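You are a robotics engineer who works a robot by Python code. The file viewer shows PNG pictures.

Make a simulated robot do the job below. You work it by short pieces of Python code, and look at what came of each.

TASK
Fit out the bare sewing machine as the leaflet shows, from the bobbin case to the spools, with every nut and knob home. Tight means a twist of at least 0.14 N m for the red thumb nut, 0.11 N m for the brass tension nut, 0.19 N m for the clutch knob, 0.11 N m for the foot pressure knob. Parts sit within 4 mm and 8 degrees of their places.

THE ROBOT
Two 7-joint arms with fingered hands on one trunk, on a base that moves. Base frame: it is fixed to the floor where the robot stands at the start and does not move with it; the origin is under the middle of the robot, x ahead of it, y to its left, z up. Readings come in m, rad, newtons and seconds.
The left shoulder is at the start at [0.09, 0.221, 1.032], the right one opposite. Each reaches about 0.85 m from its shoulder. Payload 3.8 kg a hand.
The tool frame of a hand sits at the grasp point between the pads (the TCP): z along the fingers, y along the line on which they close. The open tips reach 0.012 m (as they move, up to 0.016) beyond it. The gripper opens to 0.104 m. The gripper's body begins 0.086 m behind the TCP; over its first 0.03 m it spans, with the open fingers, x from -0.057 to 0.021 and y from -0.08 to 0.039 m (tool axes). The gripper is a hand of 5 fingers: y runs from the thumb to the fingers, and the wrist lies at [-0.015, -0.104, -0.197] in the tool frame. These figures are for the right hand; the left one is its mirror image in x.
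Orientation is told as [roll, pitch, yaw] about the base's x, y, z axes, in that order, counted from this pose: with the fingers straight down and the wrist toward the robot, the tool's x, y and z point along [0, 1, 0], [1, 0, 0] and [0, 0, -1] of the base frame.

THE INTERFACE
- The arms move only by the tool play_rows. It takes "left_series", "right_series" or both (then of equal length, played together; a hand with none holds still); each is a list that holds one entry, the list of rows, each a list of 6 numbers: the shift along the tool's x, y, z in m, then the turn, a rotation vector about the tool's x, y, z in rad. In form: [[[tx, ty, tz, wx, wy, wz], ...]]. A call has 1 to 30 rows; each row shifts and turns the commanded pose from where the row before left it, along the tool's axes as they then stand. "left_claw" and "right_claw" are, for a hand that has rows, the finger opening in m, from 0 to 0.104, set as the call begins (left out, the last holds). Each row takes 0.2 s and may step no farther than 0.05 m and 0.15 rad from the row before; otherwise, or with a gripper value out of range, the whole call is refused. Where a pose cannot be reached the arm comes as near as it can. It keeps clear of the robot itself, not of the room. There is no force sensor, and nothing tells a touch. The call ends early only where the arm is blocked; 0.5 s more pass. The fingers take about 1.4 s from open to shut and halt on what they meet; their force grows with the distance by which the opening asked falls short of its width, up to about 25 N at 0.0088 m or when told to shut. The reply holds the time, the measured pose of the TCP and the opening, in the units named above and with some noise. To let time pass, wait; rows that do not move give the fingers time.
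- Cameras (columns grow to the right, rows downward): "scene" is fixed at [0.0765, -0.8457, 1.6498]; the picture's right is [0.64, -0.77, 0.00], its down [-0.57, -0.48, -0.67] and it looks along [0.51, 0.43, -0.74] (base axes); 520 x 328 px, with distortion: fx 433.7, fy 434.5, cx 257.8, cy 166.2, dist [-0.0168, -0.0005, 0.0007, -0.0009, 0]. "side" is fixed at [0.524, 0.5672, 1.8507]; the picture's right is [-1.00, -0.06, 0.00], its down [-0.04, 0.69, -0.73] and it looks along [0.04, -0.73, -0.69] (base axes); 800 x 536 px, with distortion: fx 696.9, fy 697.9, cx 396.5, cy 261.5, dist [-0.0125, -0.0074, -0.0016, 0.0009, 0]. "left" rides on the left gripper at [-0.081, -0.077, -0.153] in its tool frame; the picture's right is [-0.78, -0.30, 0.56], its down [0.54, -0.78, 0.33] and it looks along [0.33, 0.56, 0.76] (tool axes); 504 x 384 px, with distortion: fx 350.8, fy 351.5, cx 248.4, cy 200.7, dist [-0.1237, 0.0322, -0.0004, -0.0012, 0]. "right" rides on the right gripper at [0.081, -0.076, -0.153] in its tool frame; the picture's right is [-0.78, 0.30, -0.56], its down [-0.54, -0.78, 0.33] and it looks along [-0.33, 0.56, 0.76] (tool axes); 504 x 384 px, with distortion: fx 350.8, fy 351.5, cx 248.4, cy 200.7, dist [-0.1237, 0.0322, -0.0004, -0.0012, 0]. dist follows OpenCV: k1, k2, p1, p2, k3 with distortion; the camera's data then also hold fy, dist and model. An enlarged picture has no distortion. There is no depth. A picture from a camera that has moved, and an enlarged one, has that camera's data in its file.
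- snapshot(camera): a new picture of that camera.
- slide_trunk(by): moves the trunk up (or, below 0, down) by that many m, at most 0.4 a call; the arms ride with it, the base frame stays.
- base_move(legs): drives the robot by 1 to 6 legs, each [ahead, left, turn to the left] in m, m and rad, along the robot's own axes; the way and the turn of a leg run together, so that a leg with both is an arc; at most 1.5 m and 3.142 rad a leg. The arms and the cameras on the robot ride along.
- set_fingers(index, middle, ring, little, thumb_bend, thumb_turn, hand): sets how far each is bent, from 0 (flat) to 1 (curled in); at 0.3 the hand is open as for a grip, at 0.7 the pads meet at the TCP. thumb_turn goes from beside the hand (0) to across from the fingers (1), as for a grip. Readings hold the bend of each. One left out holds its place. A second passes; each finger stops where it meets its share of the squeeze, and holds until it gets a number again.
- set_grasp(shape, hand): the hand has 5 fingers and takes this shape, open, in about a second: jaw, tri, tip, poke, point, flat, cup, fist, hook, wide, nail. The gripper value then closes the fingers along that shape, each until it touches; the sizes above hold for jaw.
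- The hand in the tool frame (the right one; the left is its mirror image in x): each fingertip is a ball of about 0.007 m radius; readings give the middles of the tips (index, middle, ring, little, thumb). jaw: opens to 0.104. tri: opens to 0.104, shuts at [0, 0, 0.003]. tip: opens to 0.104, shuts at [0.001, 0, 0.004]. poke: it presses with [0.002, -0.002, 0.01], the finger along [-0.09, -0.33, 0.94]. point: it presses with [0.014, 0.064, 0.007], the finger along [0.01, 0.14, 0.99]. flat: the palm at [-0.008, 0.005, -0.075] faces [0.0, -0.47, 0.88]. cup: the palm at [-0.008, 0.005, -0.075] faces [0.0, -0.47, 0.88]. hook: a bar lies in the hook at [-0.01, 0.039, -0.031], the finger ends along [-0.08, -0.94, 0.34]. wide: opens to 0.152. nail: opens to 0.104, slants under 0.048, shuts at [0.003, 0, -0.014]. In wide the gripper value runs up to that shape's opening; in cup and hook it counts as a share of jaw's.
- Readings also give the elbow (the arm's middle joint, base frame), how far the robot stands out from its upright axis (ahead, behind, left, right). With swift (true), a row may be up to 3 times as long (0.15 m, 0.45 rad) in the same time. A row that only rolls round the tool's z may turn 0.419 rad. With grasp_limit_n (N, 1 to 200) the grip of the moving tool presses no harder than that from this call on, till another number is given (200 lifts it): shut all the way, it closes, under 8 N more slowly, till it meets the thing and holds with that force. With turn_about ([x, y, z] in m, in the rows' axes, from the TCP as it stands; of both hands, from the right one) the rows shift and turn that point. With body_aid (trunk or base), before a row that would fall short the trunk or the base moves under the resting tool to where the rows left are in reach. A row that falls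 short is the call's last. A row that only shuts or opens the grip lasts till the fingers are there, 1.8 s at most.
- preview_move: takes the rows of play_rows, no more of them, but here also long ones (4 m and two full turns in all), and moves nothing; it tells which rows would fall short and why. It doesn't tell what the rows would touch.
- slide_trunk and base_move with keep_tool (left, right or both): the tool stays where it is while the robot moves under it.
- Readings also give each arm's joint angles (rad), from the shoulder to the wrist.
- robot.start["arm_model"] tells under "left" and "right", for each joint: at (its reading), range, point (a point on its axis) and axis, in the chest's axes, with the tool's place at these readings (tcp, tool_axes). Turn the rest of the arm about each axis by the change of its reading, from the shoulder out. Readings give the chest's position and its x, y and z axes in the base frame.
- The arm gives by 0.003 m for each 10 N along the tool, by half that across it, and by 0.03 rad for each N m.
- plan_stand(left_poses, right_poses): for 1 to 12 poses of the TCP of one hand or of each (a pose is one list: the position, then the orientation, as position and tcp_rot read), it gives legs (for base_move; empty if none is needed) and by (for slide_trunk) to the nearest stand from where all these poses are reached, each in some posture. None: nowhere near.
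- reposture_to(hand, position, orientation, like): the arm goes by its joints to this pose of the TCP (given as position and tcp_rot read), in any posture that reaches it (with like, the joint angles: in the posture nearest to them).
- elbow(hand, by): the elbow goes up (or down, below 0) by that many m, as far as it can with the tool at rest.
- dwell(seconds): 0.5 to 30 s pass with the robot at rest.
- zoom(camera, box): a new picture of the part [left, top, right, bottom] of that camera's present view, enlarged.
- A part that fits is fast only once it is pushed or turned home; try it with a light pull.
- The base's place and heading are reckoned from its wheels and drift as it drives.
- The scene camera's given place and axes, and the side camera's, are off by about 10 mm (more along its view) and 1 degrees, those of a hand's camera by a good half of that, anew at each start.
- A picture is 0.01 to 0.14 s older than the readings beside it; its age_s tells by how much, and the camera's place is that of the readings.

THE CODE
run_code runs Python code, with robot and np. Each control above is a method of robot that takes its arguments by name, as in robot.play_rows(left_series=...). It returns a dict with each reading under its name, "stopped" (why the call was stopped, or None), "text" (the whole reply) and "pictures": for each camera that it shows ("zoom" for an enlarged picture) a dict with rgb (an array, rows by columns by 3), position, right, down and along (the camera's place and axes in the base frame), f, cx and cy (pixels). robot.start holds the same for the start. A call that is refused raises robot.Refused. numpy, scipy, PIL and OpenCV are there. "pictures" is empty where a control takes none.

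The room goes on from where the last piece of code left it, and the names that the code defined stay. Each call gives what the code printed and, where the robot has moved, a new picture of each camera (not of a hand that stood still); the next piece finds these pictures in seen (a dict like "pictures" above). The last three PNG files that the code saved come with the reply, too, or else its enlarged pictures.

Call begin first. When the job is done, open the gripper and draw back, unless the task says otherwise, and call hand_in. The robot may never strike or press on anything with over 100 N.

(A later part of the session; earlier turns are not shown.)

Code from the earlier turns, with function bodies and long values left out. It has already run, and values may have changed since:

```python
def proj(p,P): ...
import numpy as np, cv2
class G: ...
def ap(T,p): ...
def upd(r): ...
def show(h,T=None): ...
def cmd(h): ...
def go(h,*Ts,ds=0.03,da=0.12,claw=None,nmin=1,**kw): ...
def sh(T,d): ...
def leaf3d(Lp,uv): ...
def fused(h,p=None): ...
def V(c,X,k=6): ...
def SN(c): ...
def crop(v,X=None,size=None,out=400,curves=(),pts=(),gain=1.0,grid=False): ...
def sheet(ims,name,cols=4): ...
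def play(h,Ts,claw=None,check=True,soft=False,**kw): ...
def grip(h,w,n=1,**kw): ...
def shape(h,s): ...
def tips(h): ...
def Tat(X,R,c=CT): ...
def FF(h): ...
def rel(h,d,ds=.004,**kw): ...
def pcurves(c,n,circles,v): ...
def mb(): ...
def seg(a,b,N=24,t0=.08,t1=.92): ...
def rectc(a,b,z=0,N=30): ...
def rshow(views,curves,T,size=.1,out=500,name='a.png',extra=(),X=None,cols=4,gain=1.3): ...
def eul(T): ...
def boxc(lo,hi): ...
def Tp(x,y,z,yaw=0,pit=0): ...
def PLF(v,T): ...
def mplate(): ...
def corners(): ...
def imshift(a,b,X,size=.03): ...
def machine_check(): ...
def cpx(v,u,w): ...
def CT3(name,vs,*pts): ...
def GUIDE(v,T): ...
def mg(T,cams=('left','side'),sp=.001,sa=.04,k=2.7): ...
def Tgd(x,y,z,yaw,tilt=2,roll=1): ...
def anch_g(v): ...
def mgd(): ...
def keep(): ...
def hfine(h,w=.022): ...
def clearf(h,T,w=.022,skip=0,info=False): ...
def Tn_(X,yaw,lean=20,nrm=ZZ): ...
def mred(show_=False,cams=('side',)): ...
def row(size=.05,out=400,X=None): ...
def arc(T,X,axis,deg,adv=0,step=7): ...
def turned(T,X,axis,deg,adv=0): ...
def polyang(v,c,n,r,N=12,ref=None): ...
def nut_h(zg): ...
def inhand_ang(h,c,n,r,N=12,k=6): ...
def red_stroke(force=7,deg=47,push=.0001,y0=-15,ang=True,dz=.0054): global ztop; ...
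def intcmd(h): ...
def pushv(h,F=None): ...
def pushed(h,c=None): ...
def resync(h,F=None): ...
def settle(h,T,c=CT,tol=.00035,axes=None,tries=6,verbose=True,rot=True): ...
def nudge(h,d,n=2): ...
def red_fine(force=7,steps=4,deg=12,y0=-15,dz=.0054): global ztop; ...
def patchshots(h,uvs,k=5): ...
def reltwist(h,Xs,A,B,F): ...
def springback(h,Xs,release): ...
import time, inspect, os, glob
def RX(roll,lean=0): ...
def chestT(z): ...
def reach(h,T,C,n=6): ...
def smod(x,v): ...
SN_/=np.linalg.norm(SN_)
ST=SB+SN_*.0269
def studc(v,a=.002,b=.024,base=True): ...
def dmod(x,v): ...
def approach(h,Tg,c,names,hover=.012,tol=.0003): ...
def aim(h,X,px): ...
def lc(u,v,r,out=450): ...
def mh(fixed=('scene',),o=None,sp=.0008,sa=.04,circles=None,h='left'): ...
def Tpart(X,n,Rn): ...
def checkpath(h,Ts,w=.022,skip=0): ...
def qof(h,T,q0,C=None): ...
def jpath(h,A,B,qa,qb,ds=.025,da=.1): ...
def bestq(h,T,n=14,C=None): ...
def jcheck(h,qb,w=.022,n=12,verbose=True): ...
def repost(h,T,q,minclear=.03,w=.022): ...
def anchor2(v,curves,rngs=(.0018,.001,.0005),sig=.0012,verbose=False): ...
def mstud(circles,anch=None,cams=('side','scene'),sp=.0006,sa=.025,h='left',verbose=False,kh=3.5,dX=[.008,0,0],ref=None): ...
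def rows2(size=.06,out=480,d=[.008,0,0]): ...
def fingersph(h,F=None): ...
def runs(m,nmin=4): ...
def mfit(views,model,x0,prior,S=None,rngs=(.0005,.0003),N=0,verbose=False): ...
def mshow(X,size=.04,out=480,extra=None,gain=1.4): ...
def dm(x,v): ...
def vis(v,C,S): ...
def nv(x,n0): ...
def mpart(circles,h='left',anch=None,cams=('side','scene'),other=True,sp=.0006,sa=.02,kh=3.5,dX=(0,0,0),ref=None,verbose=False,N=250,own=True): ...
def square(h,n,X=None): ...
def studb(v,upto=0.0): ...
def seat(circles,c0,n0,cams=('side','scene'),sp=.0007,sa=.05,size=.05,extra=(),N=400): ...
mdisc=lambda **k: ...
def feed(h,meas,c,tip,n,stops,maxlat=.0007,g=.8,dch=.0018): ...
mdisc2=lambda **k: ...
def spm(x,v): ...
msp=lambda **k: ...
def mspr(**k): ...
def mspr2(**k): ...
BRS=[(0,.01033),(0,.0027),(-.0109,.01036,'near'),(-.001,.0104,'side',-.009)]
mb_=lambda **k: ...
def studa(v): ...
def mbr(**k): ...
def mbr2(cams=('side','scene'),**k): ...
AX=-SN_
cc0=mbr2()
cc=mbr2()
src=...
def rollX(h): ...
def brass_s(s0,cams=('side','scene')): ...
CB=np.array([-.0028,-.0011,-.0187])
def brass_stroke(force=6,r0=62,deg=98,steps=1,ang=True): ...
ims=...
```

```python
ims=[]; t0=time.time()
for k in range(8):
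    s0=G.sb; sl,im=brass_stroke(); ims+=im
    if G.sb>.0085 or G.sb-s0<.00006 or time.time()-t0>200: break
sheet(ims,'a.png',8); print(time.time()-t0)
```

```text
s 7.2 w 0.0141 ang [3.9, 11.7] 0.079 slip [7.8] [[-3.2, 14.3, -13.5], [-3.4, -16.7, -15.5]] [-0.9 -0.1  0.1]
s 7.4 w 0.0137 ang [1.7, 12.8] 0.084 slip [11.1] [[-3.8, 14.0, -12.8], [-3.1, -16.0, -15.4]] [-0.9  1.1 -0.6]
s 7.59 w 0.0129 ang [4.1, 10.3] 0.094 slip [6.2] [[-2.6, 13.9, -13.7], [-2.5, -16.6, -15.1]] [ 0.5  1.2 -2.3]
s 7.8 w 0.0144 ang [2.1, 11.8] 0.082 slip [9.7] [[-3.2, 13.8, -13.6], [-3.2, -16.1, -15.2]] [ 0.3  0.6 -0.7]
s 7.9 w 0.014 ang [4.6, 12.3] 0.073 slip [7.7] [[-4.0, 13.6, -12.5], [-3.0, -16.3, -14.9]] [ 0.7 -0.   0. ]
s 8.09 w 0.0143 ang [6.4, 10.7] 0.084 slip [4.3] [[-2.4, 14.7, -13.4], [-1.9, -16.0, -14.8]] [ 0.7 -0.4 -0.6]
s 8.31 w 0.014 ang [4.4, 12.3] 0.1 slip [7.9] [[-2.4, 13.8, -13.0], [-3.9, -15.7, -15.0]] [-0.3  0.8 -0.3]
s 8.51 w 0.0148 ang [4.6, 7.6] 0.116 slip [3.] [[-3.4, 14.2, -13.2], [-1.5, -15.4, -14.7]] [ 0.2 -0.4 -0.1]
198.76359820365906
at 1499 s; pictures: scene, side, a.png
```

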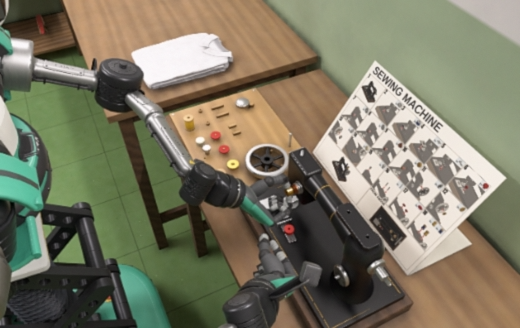

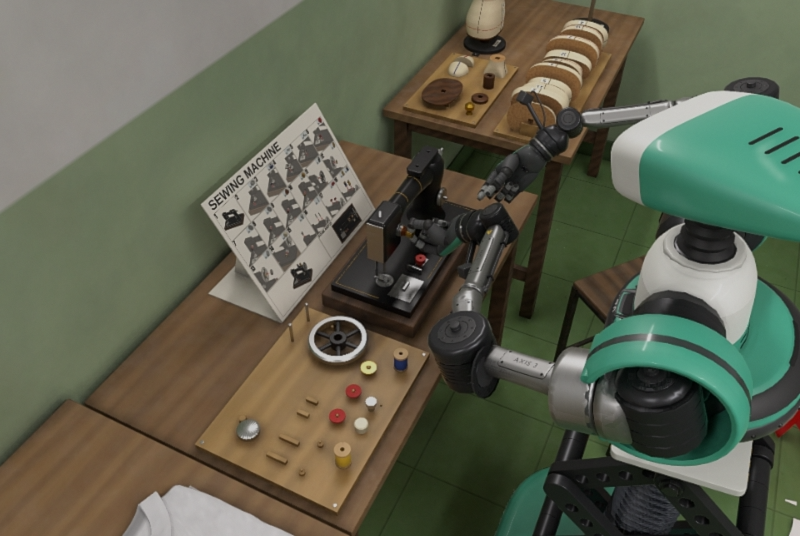

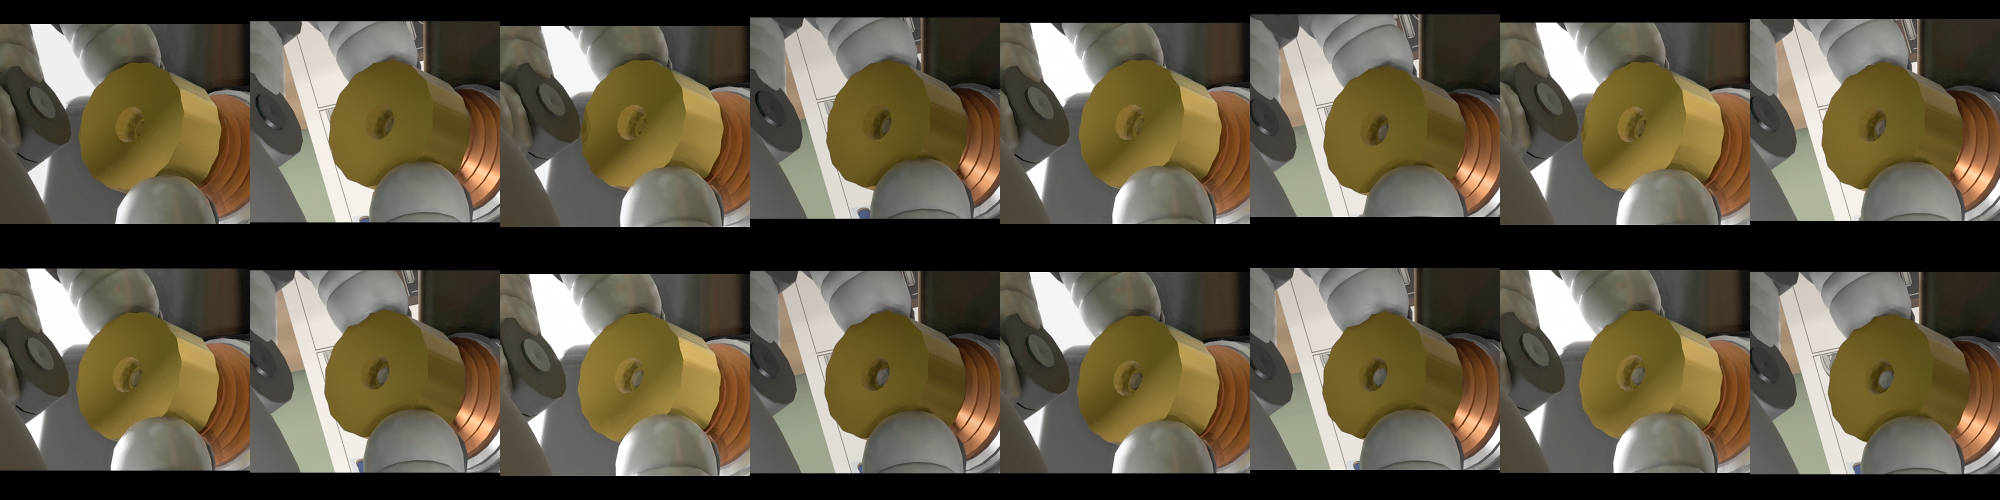

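```python
src='''
def twist(h,c_in,axis,x,r,N,steps,deg,pitch=.0008,stall=2,k=6):
    per=360/N; a,v=inhand_ang(h,x,-axis,r,N,k); A=[a[0]]; ims=[crop(v,x,r*4,200,gain=1.5)]; sl=[]; w0=G.r[h+'_grip_width']; why='end'
    for i in range(steps):
        play(h,arc(cmd(h),ap(cmd(h),c_in),axis,deg,pitch*deg/360*(0 if sl and sl[-1]>deg/2 else 1),5),check=False)
        a,v=inhand_ang(h,x,-axis,r,N,k); sl.append(round((a[0]-A[-1]+per/2-deg/2)%per-per/2+deg/2,1)); A.append(a[0]); ims.append(crop(v,x,r*4,200,gain=1.5))
        if len(sl)>=stall and sum(sl[-stall:])>.75*deg*stall: why='stall'; break
        if G.r[h+'_grip_width']<w0-.0025 or pushed(h)>.004: why='side'; break
    print('  ',why,'turned',round(len(sl)*deg-sum(sl),1),'slip',[float(s) for s in sl],'w',w0,G.r[h+'_grip_width'],tips(h)[::4],np.round(pushv(h)*1000,1))
    return why,len(sl)*deg-sum(sl),ims
def brass_fine(force=6,r0=62,steps=9,deg=10,stall=2):
    h='left'; grip(h,.028)
    play(h,arc(cmd(h),ap(cmd(h),CB),AX,r0-rollX(h),0,8))
    G.sb,x=brass_s(G.sb); G.xb=x
    settle(h,Tat(x-[0,.0005,.0005],RX(r0),CB),c=CB,tol=.0004,tries=4,verbose=False)
    ao,_=inhand_ang(h,x,SN_,.0104,16); y=FF(h)[:3,1]; ab=(np.degrees(np.arctan2(-y[1],y[2]))-ao[0])%22.5
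    print('s',round(G.sb*1000,2),'abs angle',round(ab,1),'force',force)
    grip(h,0.0,grasp_limit_n=force)
    return twist(h,CB,AX,x,.0104,16,steps,deg,stall=stall)
'''
open('lib35.py','w').write(src); exec(src)
ims=[]
for k in range(3):
    why,tn,im=brass_fine(); ims+=im
    if why!='end': break
sheet(ims,'a.png',10)
```

```text
s 8.72 abs angle 15.5 force 6
   side turned 12.6 slip [6.1, 1.3] w 0.0165 0.0139 [[-3.1, 12.5, -13.2], [-3.0, -17.2, -14.9]] [-0.2 -1.1 -0.8]
at 1509 s; pictures: scene, left, side, a.png
```

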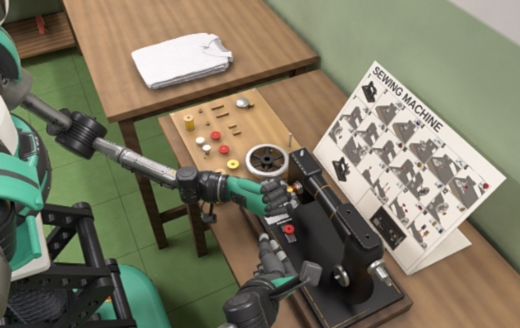

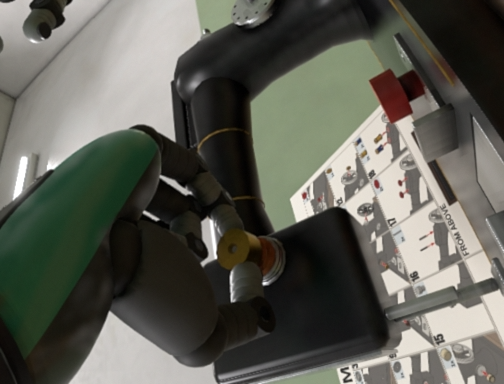

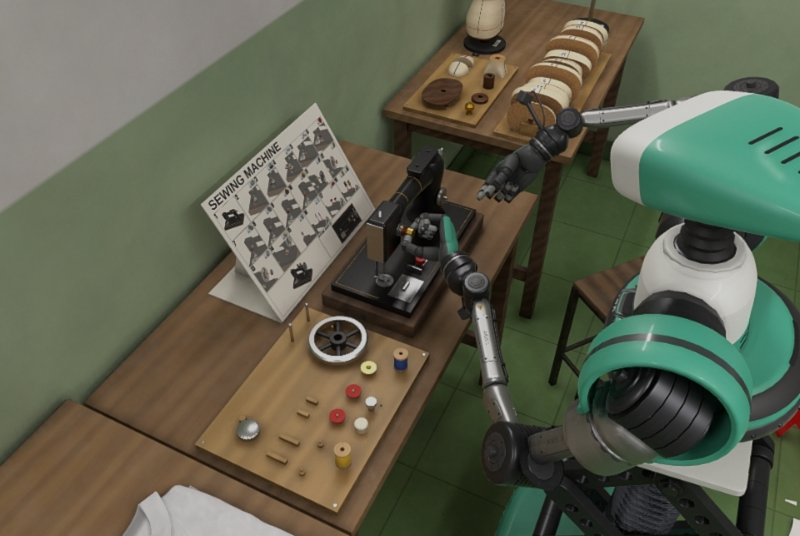

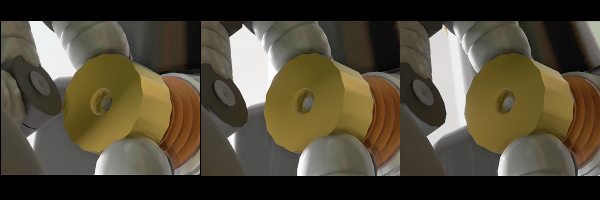

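```python
src=open('lib35.py').read().replace("stall=2,k=6):","stall=2,k=6,wmin=.011):").replace("<w0-.0025","<wmin").replace("grip(h,0.0,grasp_limit_n=force)\n","grip(h,0.0,grasp_limit_n=force); upd(robot.dwell(seconds=.6))\n")
open('lib35.py','w').write(src); exec(src)
why,tn,ims=twist('left',CB,AX,G.xb,.0104,16,7,10)
for k in range(2):
    if why!='end': break
    why,tn,im=brass_fine(); ims+=im
sheet(ims,'a.png',10)
```

```text
end turned 67.7 slip [-0.2, -1.1, -0.3, 0.8, 0.9, 1.3, 0.9] w 0.0139 0.0146 [[-3.1, 13.8, -14.0], [-1.8, -15.8, -14.6]] [-0.6 -1.  -1.5]
s 8.89 abs angle 7.9 force 6
   end turned 85.5 slip [3.1, 0.0, 0.1, 1.2, 0.3, -0.7, 0.2, 1.1, -0.8] w 0.014 0.0133 [[-4.2, 14.3, -13.0], [-3.1, -16.2, -15.0]] [ 2.3  0.2 -0.1]
s 9.13 abs angle 1.1 force 6
   stall turned 48.3 slip [6.3, 3.0, -0.7, 0.7, 0.4, 2.4, 9.8, 9.8] w 0.0141 0.0148 [[-3.4, 14.0, -13.9], [-2.8, -16.6, -15.9]] [ 0.8  0.3 -0.3]
at 1542 s; pictures: scene, left, side, a.png
```

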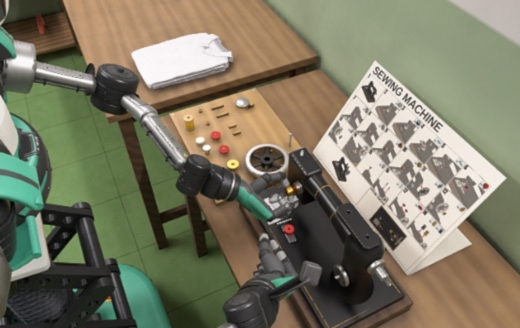

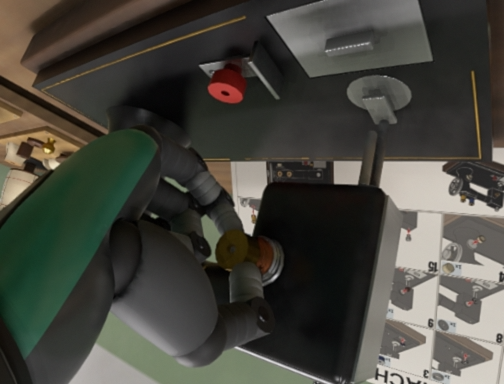

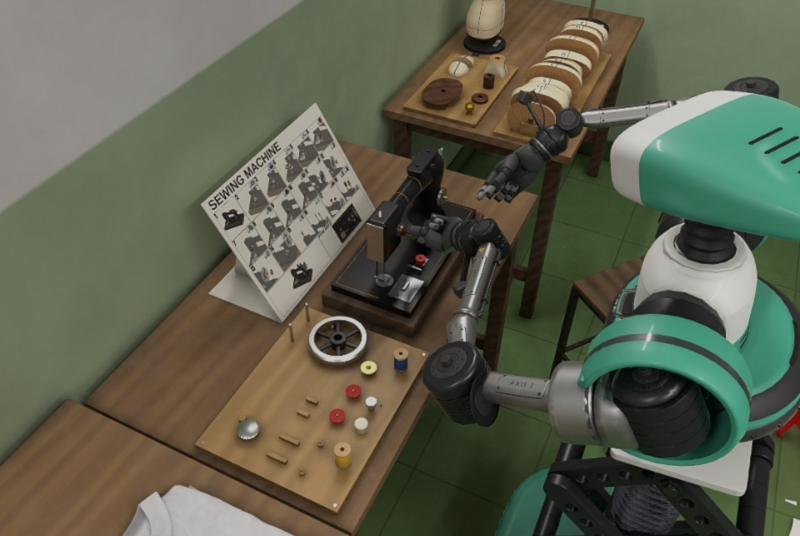

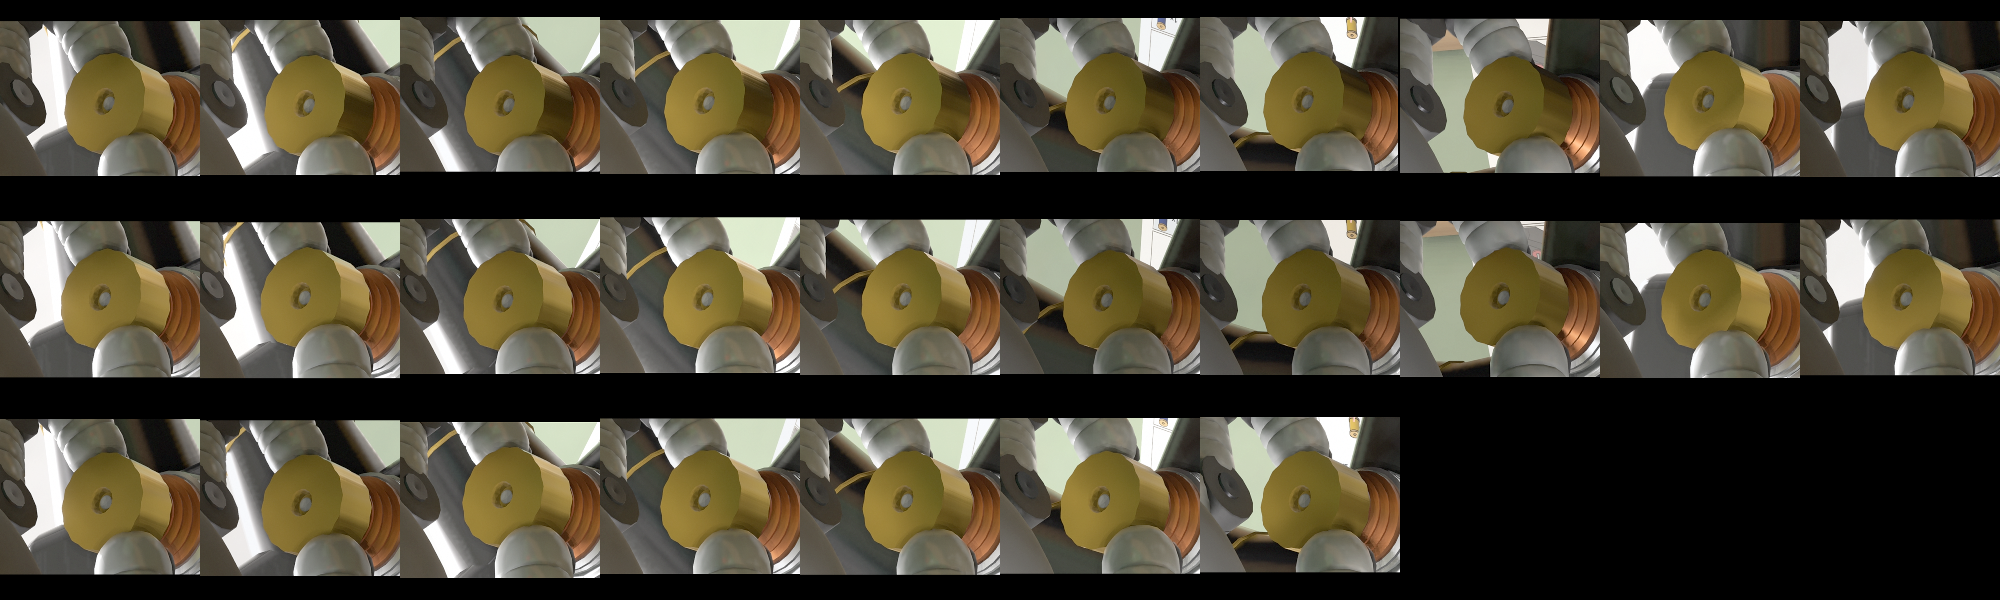

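```python
ims=[]
for f in (10,14):
    why,tn,im=brass_fine(force=f,r0=75,steps=7,deg=9); ims+=im
    if why=='side': break
sheet(ims,'a.png',10)
```

```text
s 9.2 abs angle 4.2 force 10
   stall turned 0.5 slip [8.7, 8.8] w 0.0139 0.015 [[-2.9, 13.9, -14.2], [-3.2, -17.0, -15.0]] [-0.7 -0.3 -0.1]
s 9.2 abs angle 4.6 force 14
   stall turned 2.5 slip [6.8, 8.7] w 0.0147 0.0136 [[-3.0, 14.2, -12.7], [-4.1, -16.4, -14.8]] [0.6 0.4 1.5]
at 1560 s; pictures: scene, left, side, a.png
```

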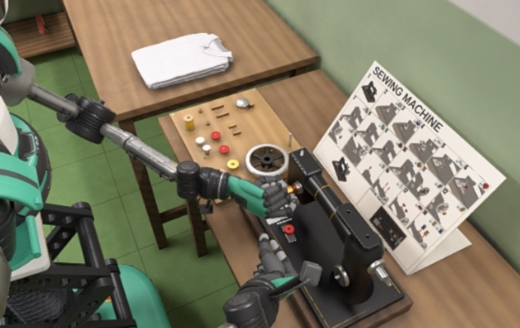

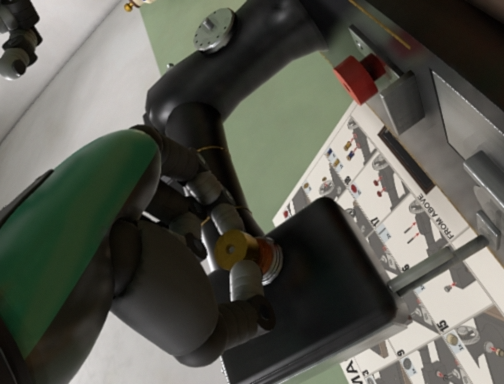

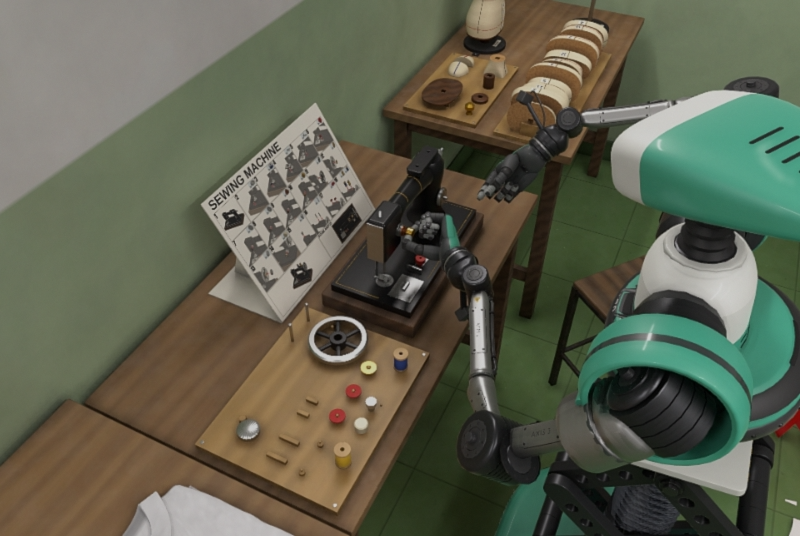

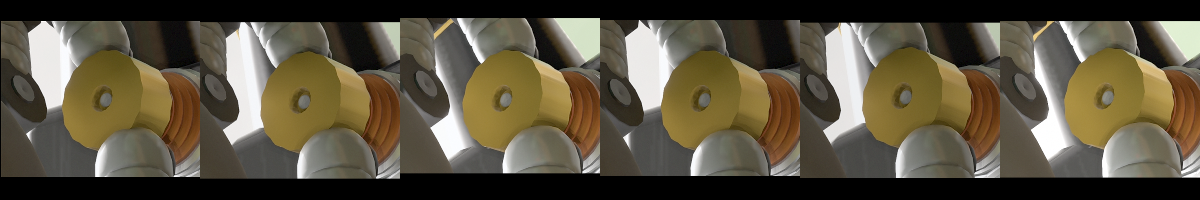

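```python
def pickpatch(h,cand,n=9):
    v=SN(h); q=proj(v,cand); S=fingersph(h); ok=vis(v,cand,S+[0,0,0,.012])&(q[:,0]>40)&(q[:,0]<464)&(q[:,1]>30)&(q[:,1]<354)&(((cand-v['position'])@v['along'])>0)
    return cand[ok][:n]
LF=leaf3d(G.Lp,np.array([[u,v] for v in (150,350,600) for u in (150,500,900)],float))
CAND=np.vstack([[[.6947,-.2865,.836],[.713,-.45,.8833],[.745,-.2165,.835],[.692,-.21,.823],[.713,-.26,.83],[.735,-.197,.882],[.735,-.268,.882],[.727,-.2547,.918]],LF])
XP=pickpatch('left',CAND,14); print(len(XP))
upd(robot.dwell(seconds=.5))
wsb,A=springback('left',XP,lambda:(grip('left',.027),upd(robot.dwell(seconds=.5))))
print('torque est',wsb[0]/.03); sheet([a['rgb'][::2,::2] for a in A],'a.png',7)
```

```text
10
springback tool mm [0.41 0.26 0.01] rot world mrad [ 0.76 -1.61 -0.54] res px 2.3 10 dq [ 0.002 -0.001  0.    -0.002  0.003 -0.002 -0.002]
torque est 0.02533723106669174
at 1563 s; pictures: scene, left, side, a.png
```

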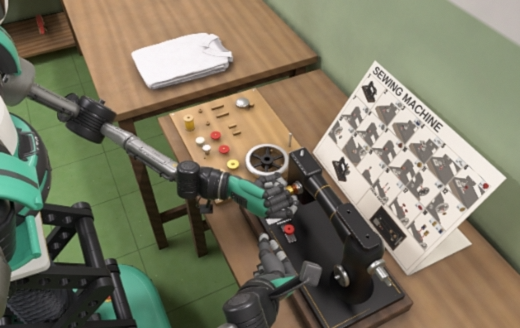

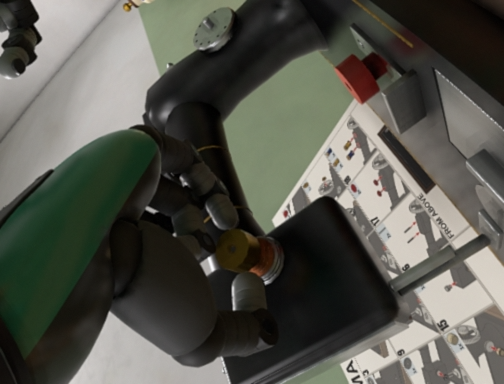

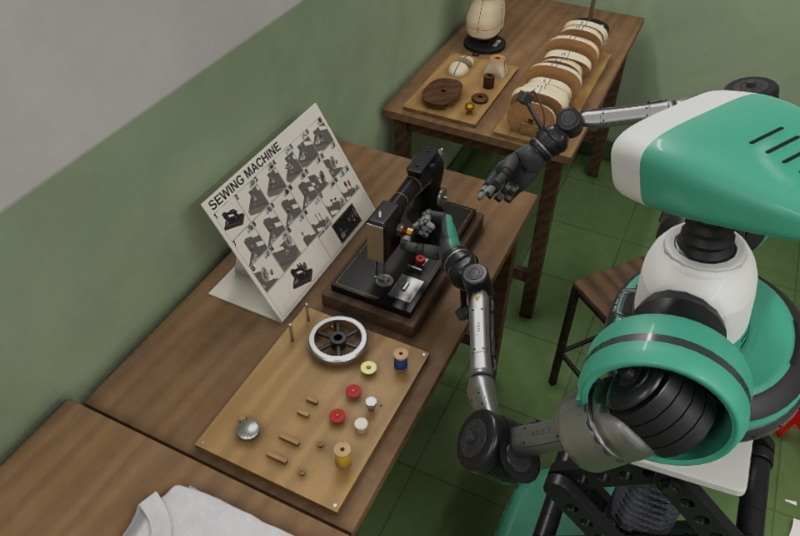

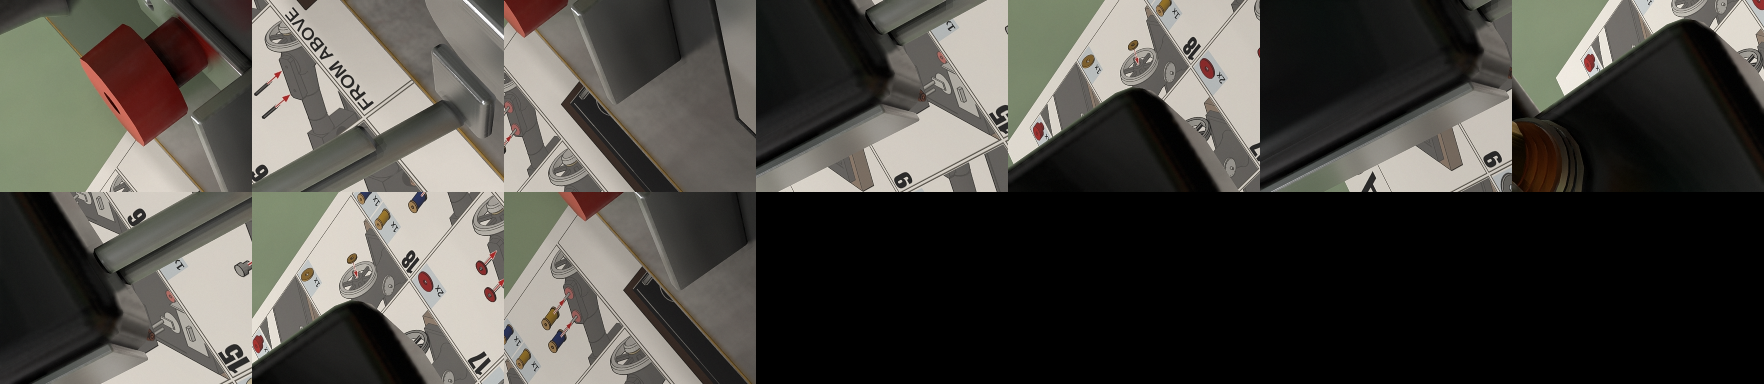

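```python
rel('left',SN_*.035,ds=.008); shape('left','tip'); grip('left',.028); print(tips('left'))
CBt=np.array([-.0006,-.0005,.0035-.0052])
def brass_tip(force,r0=75,steps=6,deg=9,stall=2,first=False):
    h='left'
    if not first:
        grip(h,.028); play(h,arc(cmd(h),ap(cmd(h),CBt),AX,r0-rollX(h),0,8))
    G.sb,x=brass_s(G.sb); G.xb=x; T=Tat(x-[0,.0005,.0005],RX(r0),CBt)
    if first: go(h,sh(T,SN_*.015),ds=.005); go(h,T,ds=.004)
    settle(h,T,c=CBt,tol=.0004,tries=5,verbose=False)
    ao,_=inhand_ang(h,x,SN_,.0104,16); y=FF(h)[:3,1]; ab=(np.degrees(np.arctan2(-y[1],y[2]))-ao[0])%22.5
    print('s',round(G.sb*1000,2),'abs angle',round(ab,1),'force',force)
    grip(h,0.0,grasp_limit_n=force); upd(robot.dwell(seconds=.6)); print(tips(h)[::4])
    return twist(h,CBt,AX,x,.0104,16,steps,deg,stall=stall,wmin=.0135)
why,tn,ims=brass_tip(7,first=True)
if why!='side': why,tn,im=brass_tip(11); ims+=im
sheet(ims,'a.png',10)
```

```text
[[0.6, 20.7, 4.5], [8.6, -4.2, -46.5], [25.1, -6.9, -54.9], [35.8, -7.7, -61.8], [0.5, -22.1, 3.1]]
s 9.19 abs angle 5.7 force 7
[[-1.6, 13.9, 4.7], [-0.9, -15.7, 3.0]]
   side turned 2.3 slip [6.7] w 0.0116 0.0112 [[-0.2, 13.7, 4.7], [-0.9, -17.2, 3.0]] [ 0.1 -0.4 -0.4]
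at 1573 s; pictures: scene, left, side, a.png
```

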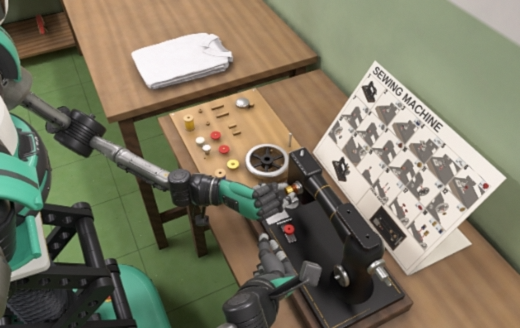

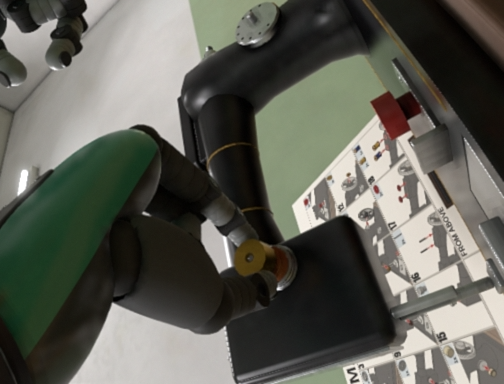

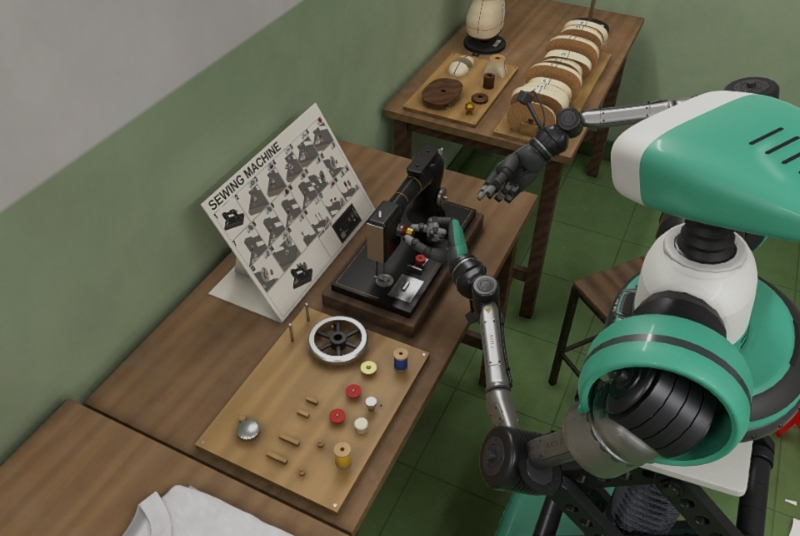

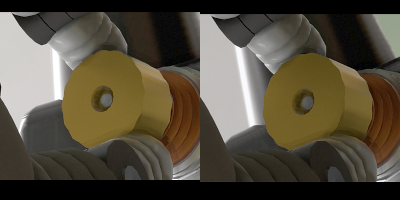

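```python
src=open('lib35.py').read().replace("G.r[h+'_grip_width']<wmin","G.r[h+'_fingertips'][0][1]-G.r[h+'_fingertips'][4][1]<wmin+.014")
open('lib35.py','w').write(src); exec(src)
why,tn,ims=twist('left',CBt,AX,G.xb,.0104,16,5,9,wmin=.0125)
for f in (11,15):
    if why=='side': break
    why,tn,im=brass_tip(f,steps=7); ims+=im
sheet(ims,'a.png',10)
```

```text
stall turned -0.3 slip [10.4, 7.9] w 0.0112 0.0137 [[-0.3, 14.4, 3.9], [-0.2, -15.5, 3.2]] [-0.1  0.5  0.3]
s 9.21 abs angle 6.1 force 11
[[-1.2, 14.1, 3.9], [-1.1, -16.3, 3.9]]
   stall turned 2.2 slip [6.8, 9.0] w 0.0146 0.0134 [[-1.0, 13.5, 3.6], [-2.0, -16.1, 3.0]] [0.4 0.1 0.8]
s 9.22 abs angle 6.4 force 15
[[-0.5, 13.4, 4.5], [-1.4, -15.6, 2.6]]
   stall turned 4.8 slip [6.5, 5.5, 10.2] w 0.0154 0.0139 [[0.0, 12.7, 4.1], [-3.1, -14.1, 2.2]] [-0.3 -0.4  2.4]
at 1594 s; pictures: scene, left, side, a.png
```

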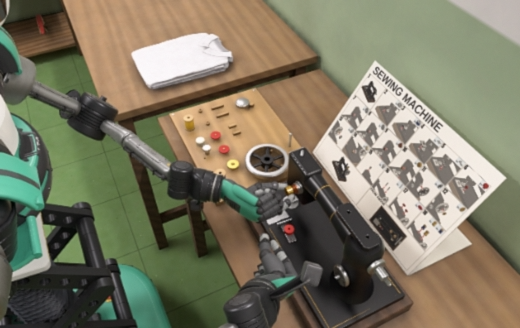

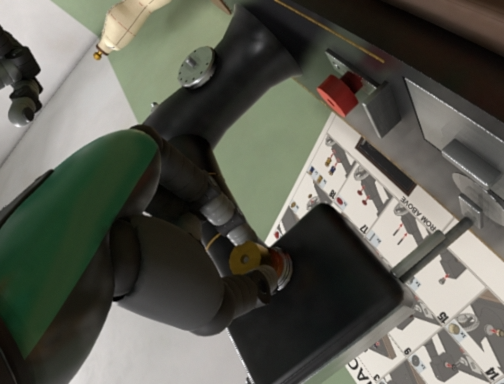

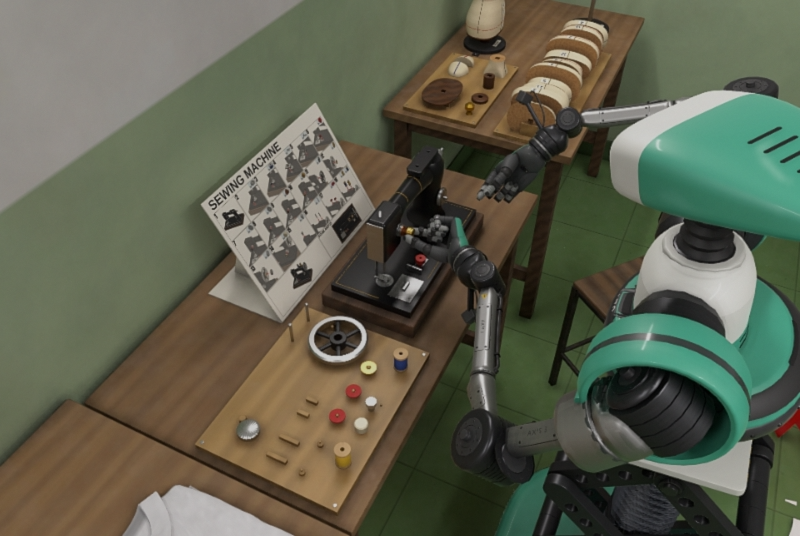

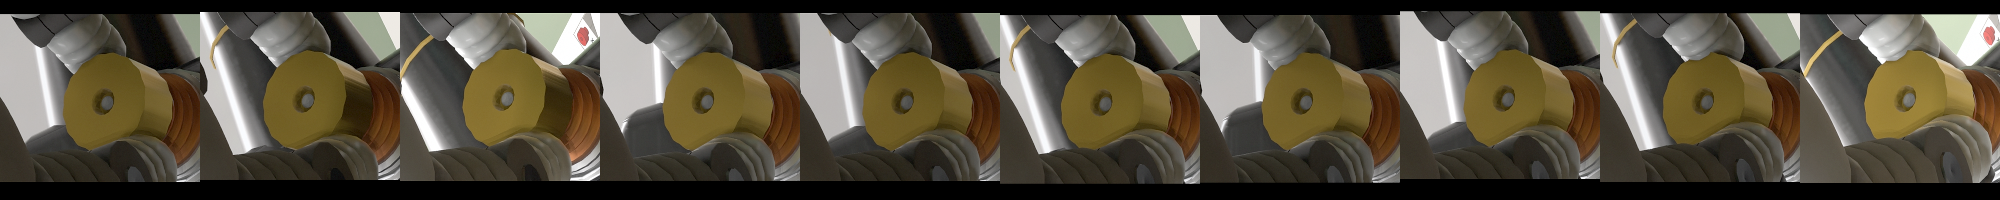

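```python
h='left'; grip(h,.028); play(h,arc(cmd(h),ap(cmd(h),CBt),AX,90-rollX(h),0,8))
G.sb,x=brass_s(G.sb); settle(h,Tat(x-[0,.0005,.0005],RX(90),CBt+[0,0,-.001]),c=CBt+[0,0,-.001],tol=.0004,tries=5)
ao,_=inhand_ang(h,x,SN_,.0104,16); y=FF(h)[:3,1]; print('abs angle',(np.degrees(np.arctan2(-y[1],y[2]))-ao[0])%22.5)
grip(h,0.0,grasp_limit_n=15); upd(robot.dwell(seconds=.6))
def pull_test(h,d,n,step):
    F0=FF(h); t0=np.array(G.r[h+'_fingertips'])[[0,4]]; out=[]
    for k in range(n):
        play(h,[sh(cmd(h),d*step)],check=False); F=FF(h); t=np.array(G.r[h+'_fingertips'])[[0,4]]
        mv=(F[:3,3]-F0[:3,3])@d; tm=(ap(F,t)-ap(F0,t0))@d
        print(f'cmd {step*(k+1)*1000:.1f} hand {mv*1000:.2f} lag {(step*(k+1)-mv)*1000:.2f} tips moved',np.round(tm*1000,1),'pushv',np.round(pushv(h,F)*1000,1),np.round(t*1000,1).tolist())
        if tm.mean()>.003: break
pull_test(h,SN_,6,.0015)
grip(h,.028); print(pushv(h)*1000)
```

```text
settled 5 [-0.64 -0.79 -0.43] [0.31 0.04 0.19]
abs angle 12.105144106497704
cmd 1.5 hand 0.87 lag 0.63 tips moved [1.4 0.9] pushv [-0.4  0.8  0. ] [[-0.4, 15.1, 3.7], [0.1, -16.1, 4.2]]
cmd 3.0 hand 0.89 lag 2.11 tips moved [0.8 2.3] pushv [-2.1  0.5  0.3] [[-0.3, 14.1, 4.3], [-0.6, -16.3, 2.8]]
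cmd 4.5 hand 2.03 lag 2.47 tips moved [2.2 3.2] pushv [-2.5 -0.   0.6] [[-2.2, 13.8, 4.0], [-1.5, -15.5, 3.0]]
cmd 6.0 hand 2.67 lag 3.33 tips moved [2.9 3.6] pushv [-3.1 -0.4  1.6] [[-2.2, 13.8, 4.0], [-1.9, -13.5, 3.3]]
[-0.2497 -0.301  -0.086 ]
at 1604 s; pictures: scene, left, side, 3414_zoom.png, 3415_zoom.png, 3432_zoom.png
```

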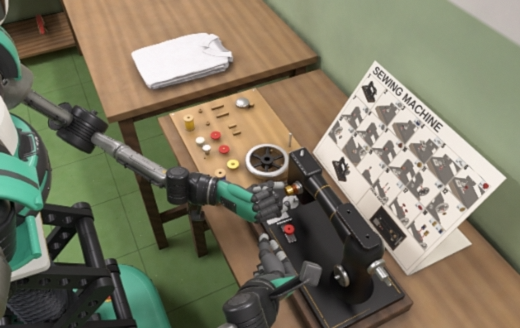

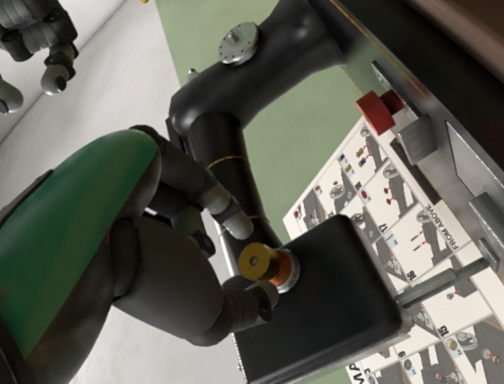

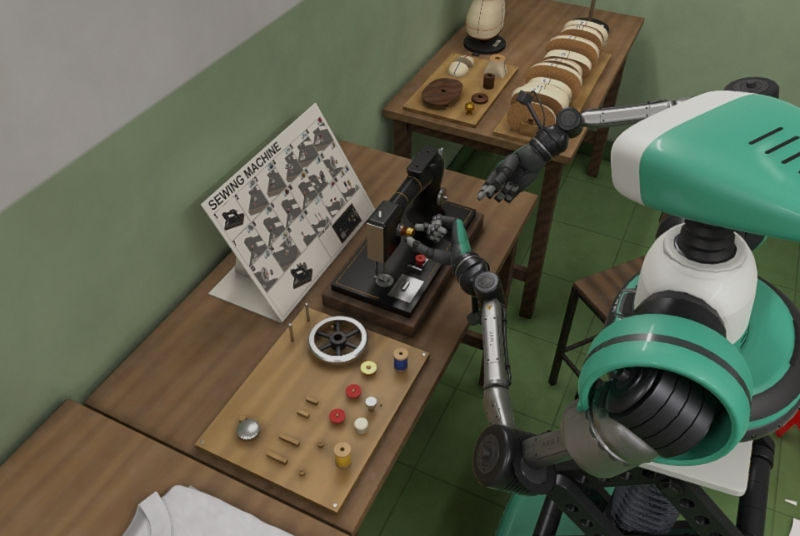

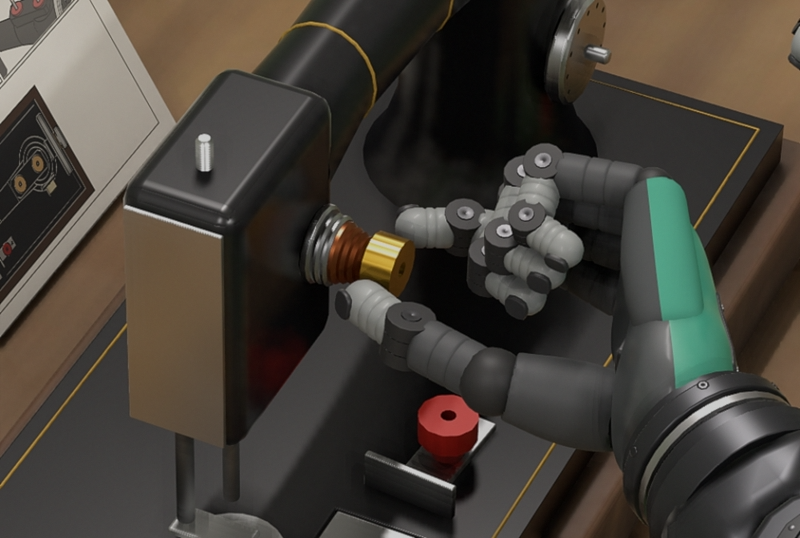

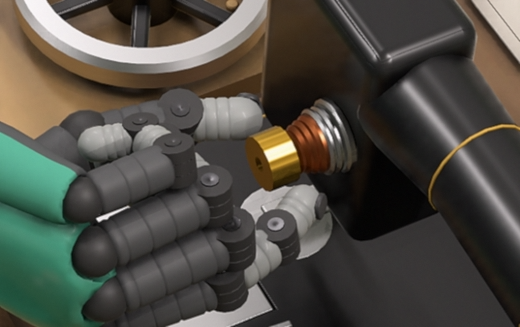

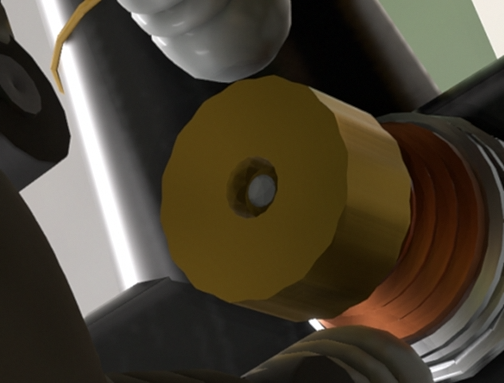

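```python
resync('left'); rel('left',SN_*.04,ds=.008)
shape('left','tri')
for w in (.04,.03,.02,.012):
    grip('left',w,grasp_limit_n=200); upd(robot.dwell(seconds=.5)); print(w,G.r['left_grip_width'],tips('left'),G.r['left_bend'])
grip('left',.03)
F=FF('left'); X=ap(F,[0,0,0]); sheet([crop(V(c,X,k),X,.1,480,gain=1.4) for c,k in (('left',2),('right',3),('side',6),('scene',6))],'a.png',4)
```

```text
0.04 0.0402 [[-9.1, 27.1, 4.0], [8.8, 26.5, 3.3], [26.4, -7.1, -55.2], [35.9, -8.0, -61.8], [0.3, -28.6, 2.2]] [0.55, 0.54, 0.95, 0.96, 0.55, 1.0]
0.03 0.0313 [[-8.9, 22.2, 3.5], [9.2, 22.0, 3.5], [26.4, -7.1, -55.2], [35.9, -8.0, -61.8], [0.1, -22.5, 2.9]] [0.58, 0.59, 0.95, 0.96, 0.58, 1.0]
0.02 0.018 [[-8.1, 16.4, 5.1], [9.0, 16.0, 3.6], [24.5, -6.5, -55.7], [35.9, -8.0, -61.8], [-0.2, -18.2, 2.7]] [0.62, 0.63, 0.95, 0.96, 0.63, 1.0]
0.012 0.01 [[-8.7, 13.0, 3.3], [8.9, 13.0, 3.6], [25.0, -6.9, -54.9], [36.7, -7.7, -61.7], [-0.7, -13.6, 2.6]] [0.65, 0.66, 0.95, 0.96, 0.67, 1.0]
at 1614 s; pictures: scene, left, side, a.png
```

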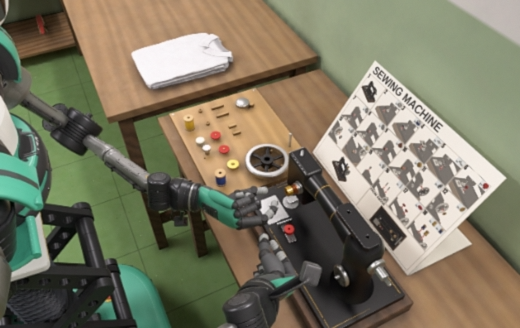

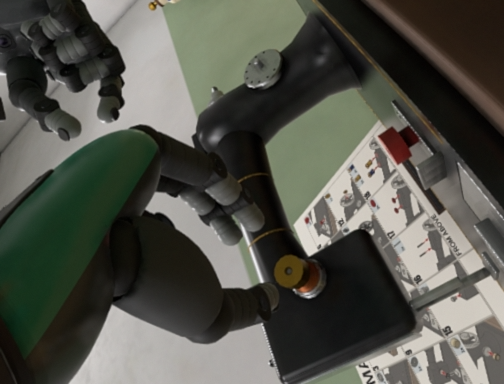

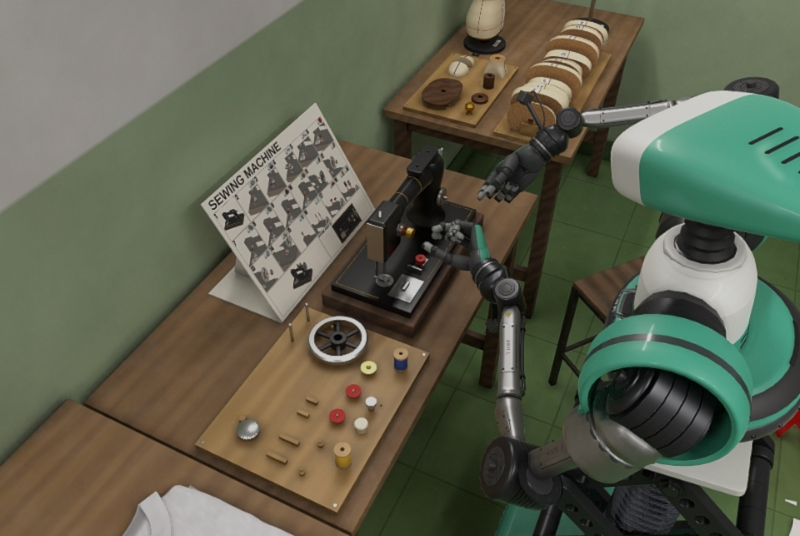

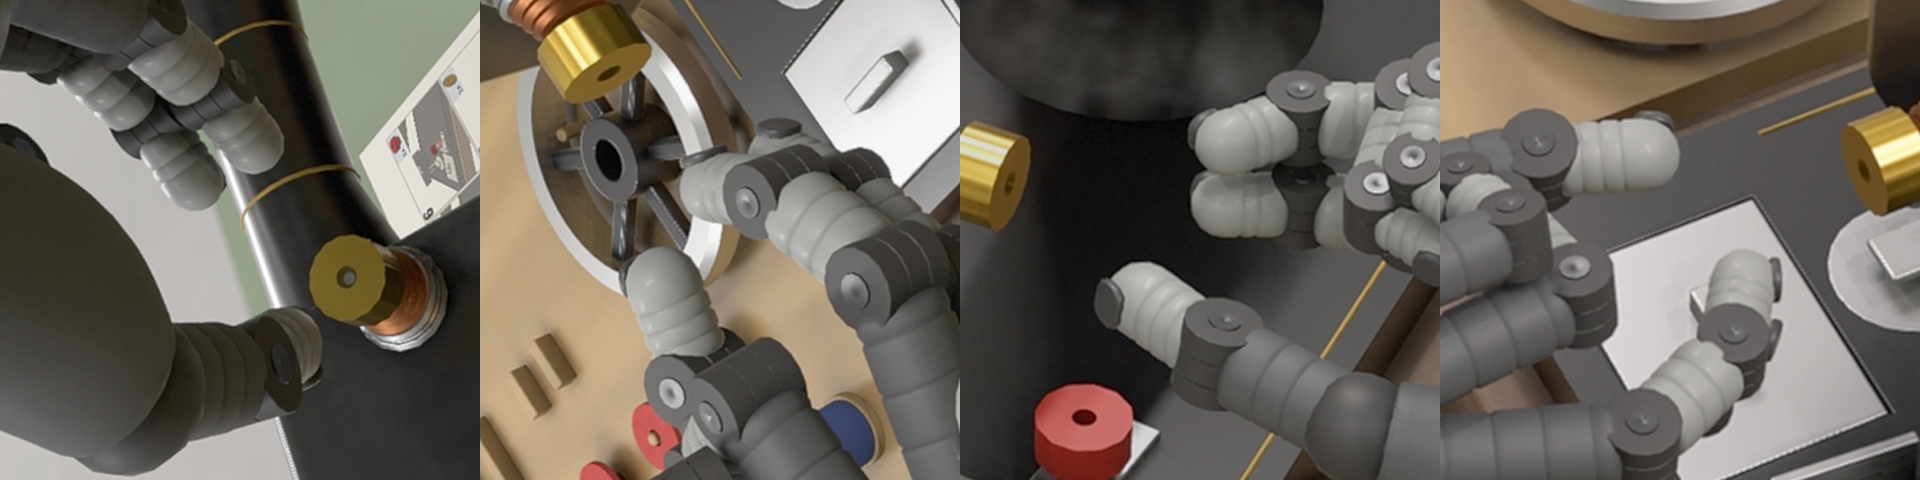

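```python
src2='''
def fingersph(h,F=None):
    F=fused(h) if F is None else F; ft=np.array(G.r[h+'_fingertips']); S=[]; shp=G.r[h+'_shape']; nail=shp=='nail'
    for t,sg in [(ft[0],1),(ft[4],-1)]+([(ft[1],1)] if shp in('tri','jaw','wide') else [])+([(ft[2],1),(ft[3],1)] if shp in('jaw','wide') else []):
        d=np.array([0,sg*.95,-.3]) if nail else np.array([0,sg*.55,-.83])
        for s in np.arange(0,.03,.005): S.append(np.r_[ap(F,t+d*s),.0078+s*.07])
        if nail: S.append(np.r_[ap(F,t+[0,-sg*.001,.0068]),.0045])
    H_=hfine(h)[26+{'tri':12,'jaw':36,'wide':36}.get(shp,0):]
    return np.vstack([S,np.c_[ap(F,H_[:,:3]),H_[:,3]]])
'''
open('lib36.py','w').write(src2); exec(src2)
CBt=np.array([0,.001,-.0019])
why,tn,ims=brass_tip(16,first=True,steps=6)
if why!='side': why,tn,im=brass_tip(25,steps=6); ims+=im
sheet(ims,'a.png',10); print(tips('left'))
```

```text
s 9.2 abs angle 11.9 force 16
[[-9.0, 12.8, 4.0], [0.1, -13.2, 3.5]]
   side turned 0.9 slip [8.1] w 0.0117 0.0118 [[-9.0, 12.8, 4.0], [-2.4, -12.3, 3.1]] [-1.3 -0.3 -0.8]
[[-9.0, 12.8, 4.0], [8.9, 13.4, 3.4], [24.8, -4.5, -65.0], [37.3, -5.0, -70.8], [-2.4, -12.3, 3.1]]
at 1621 s; pictures: scene, left, side, a.png
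```

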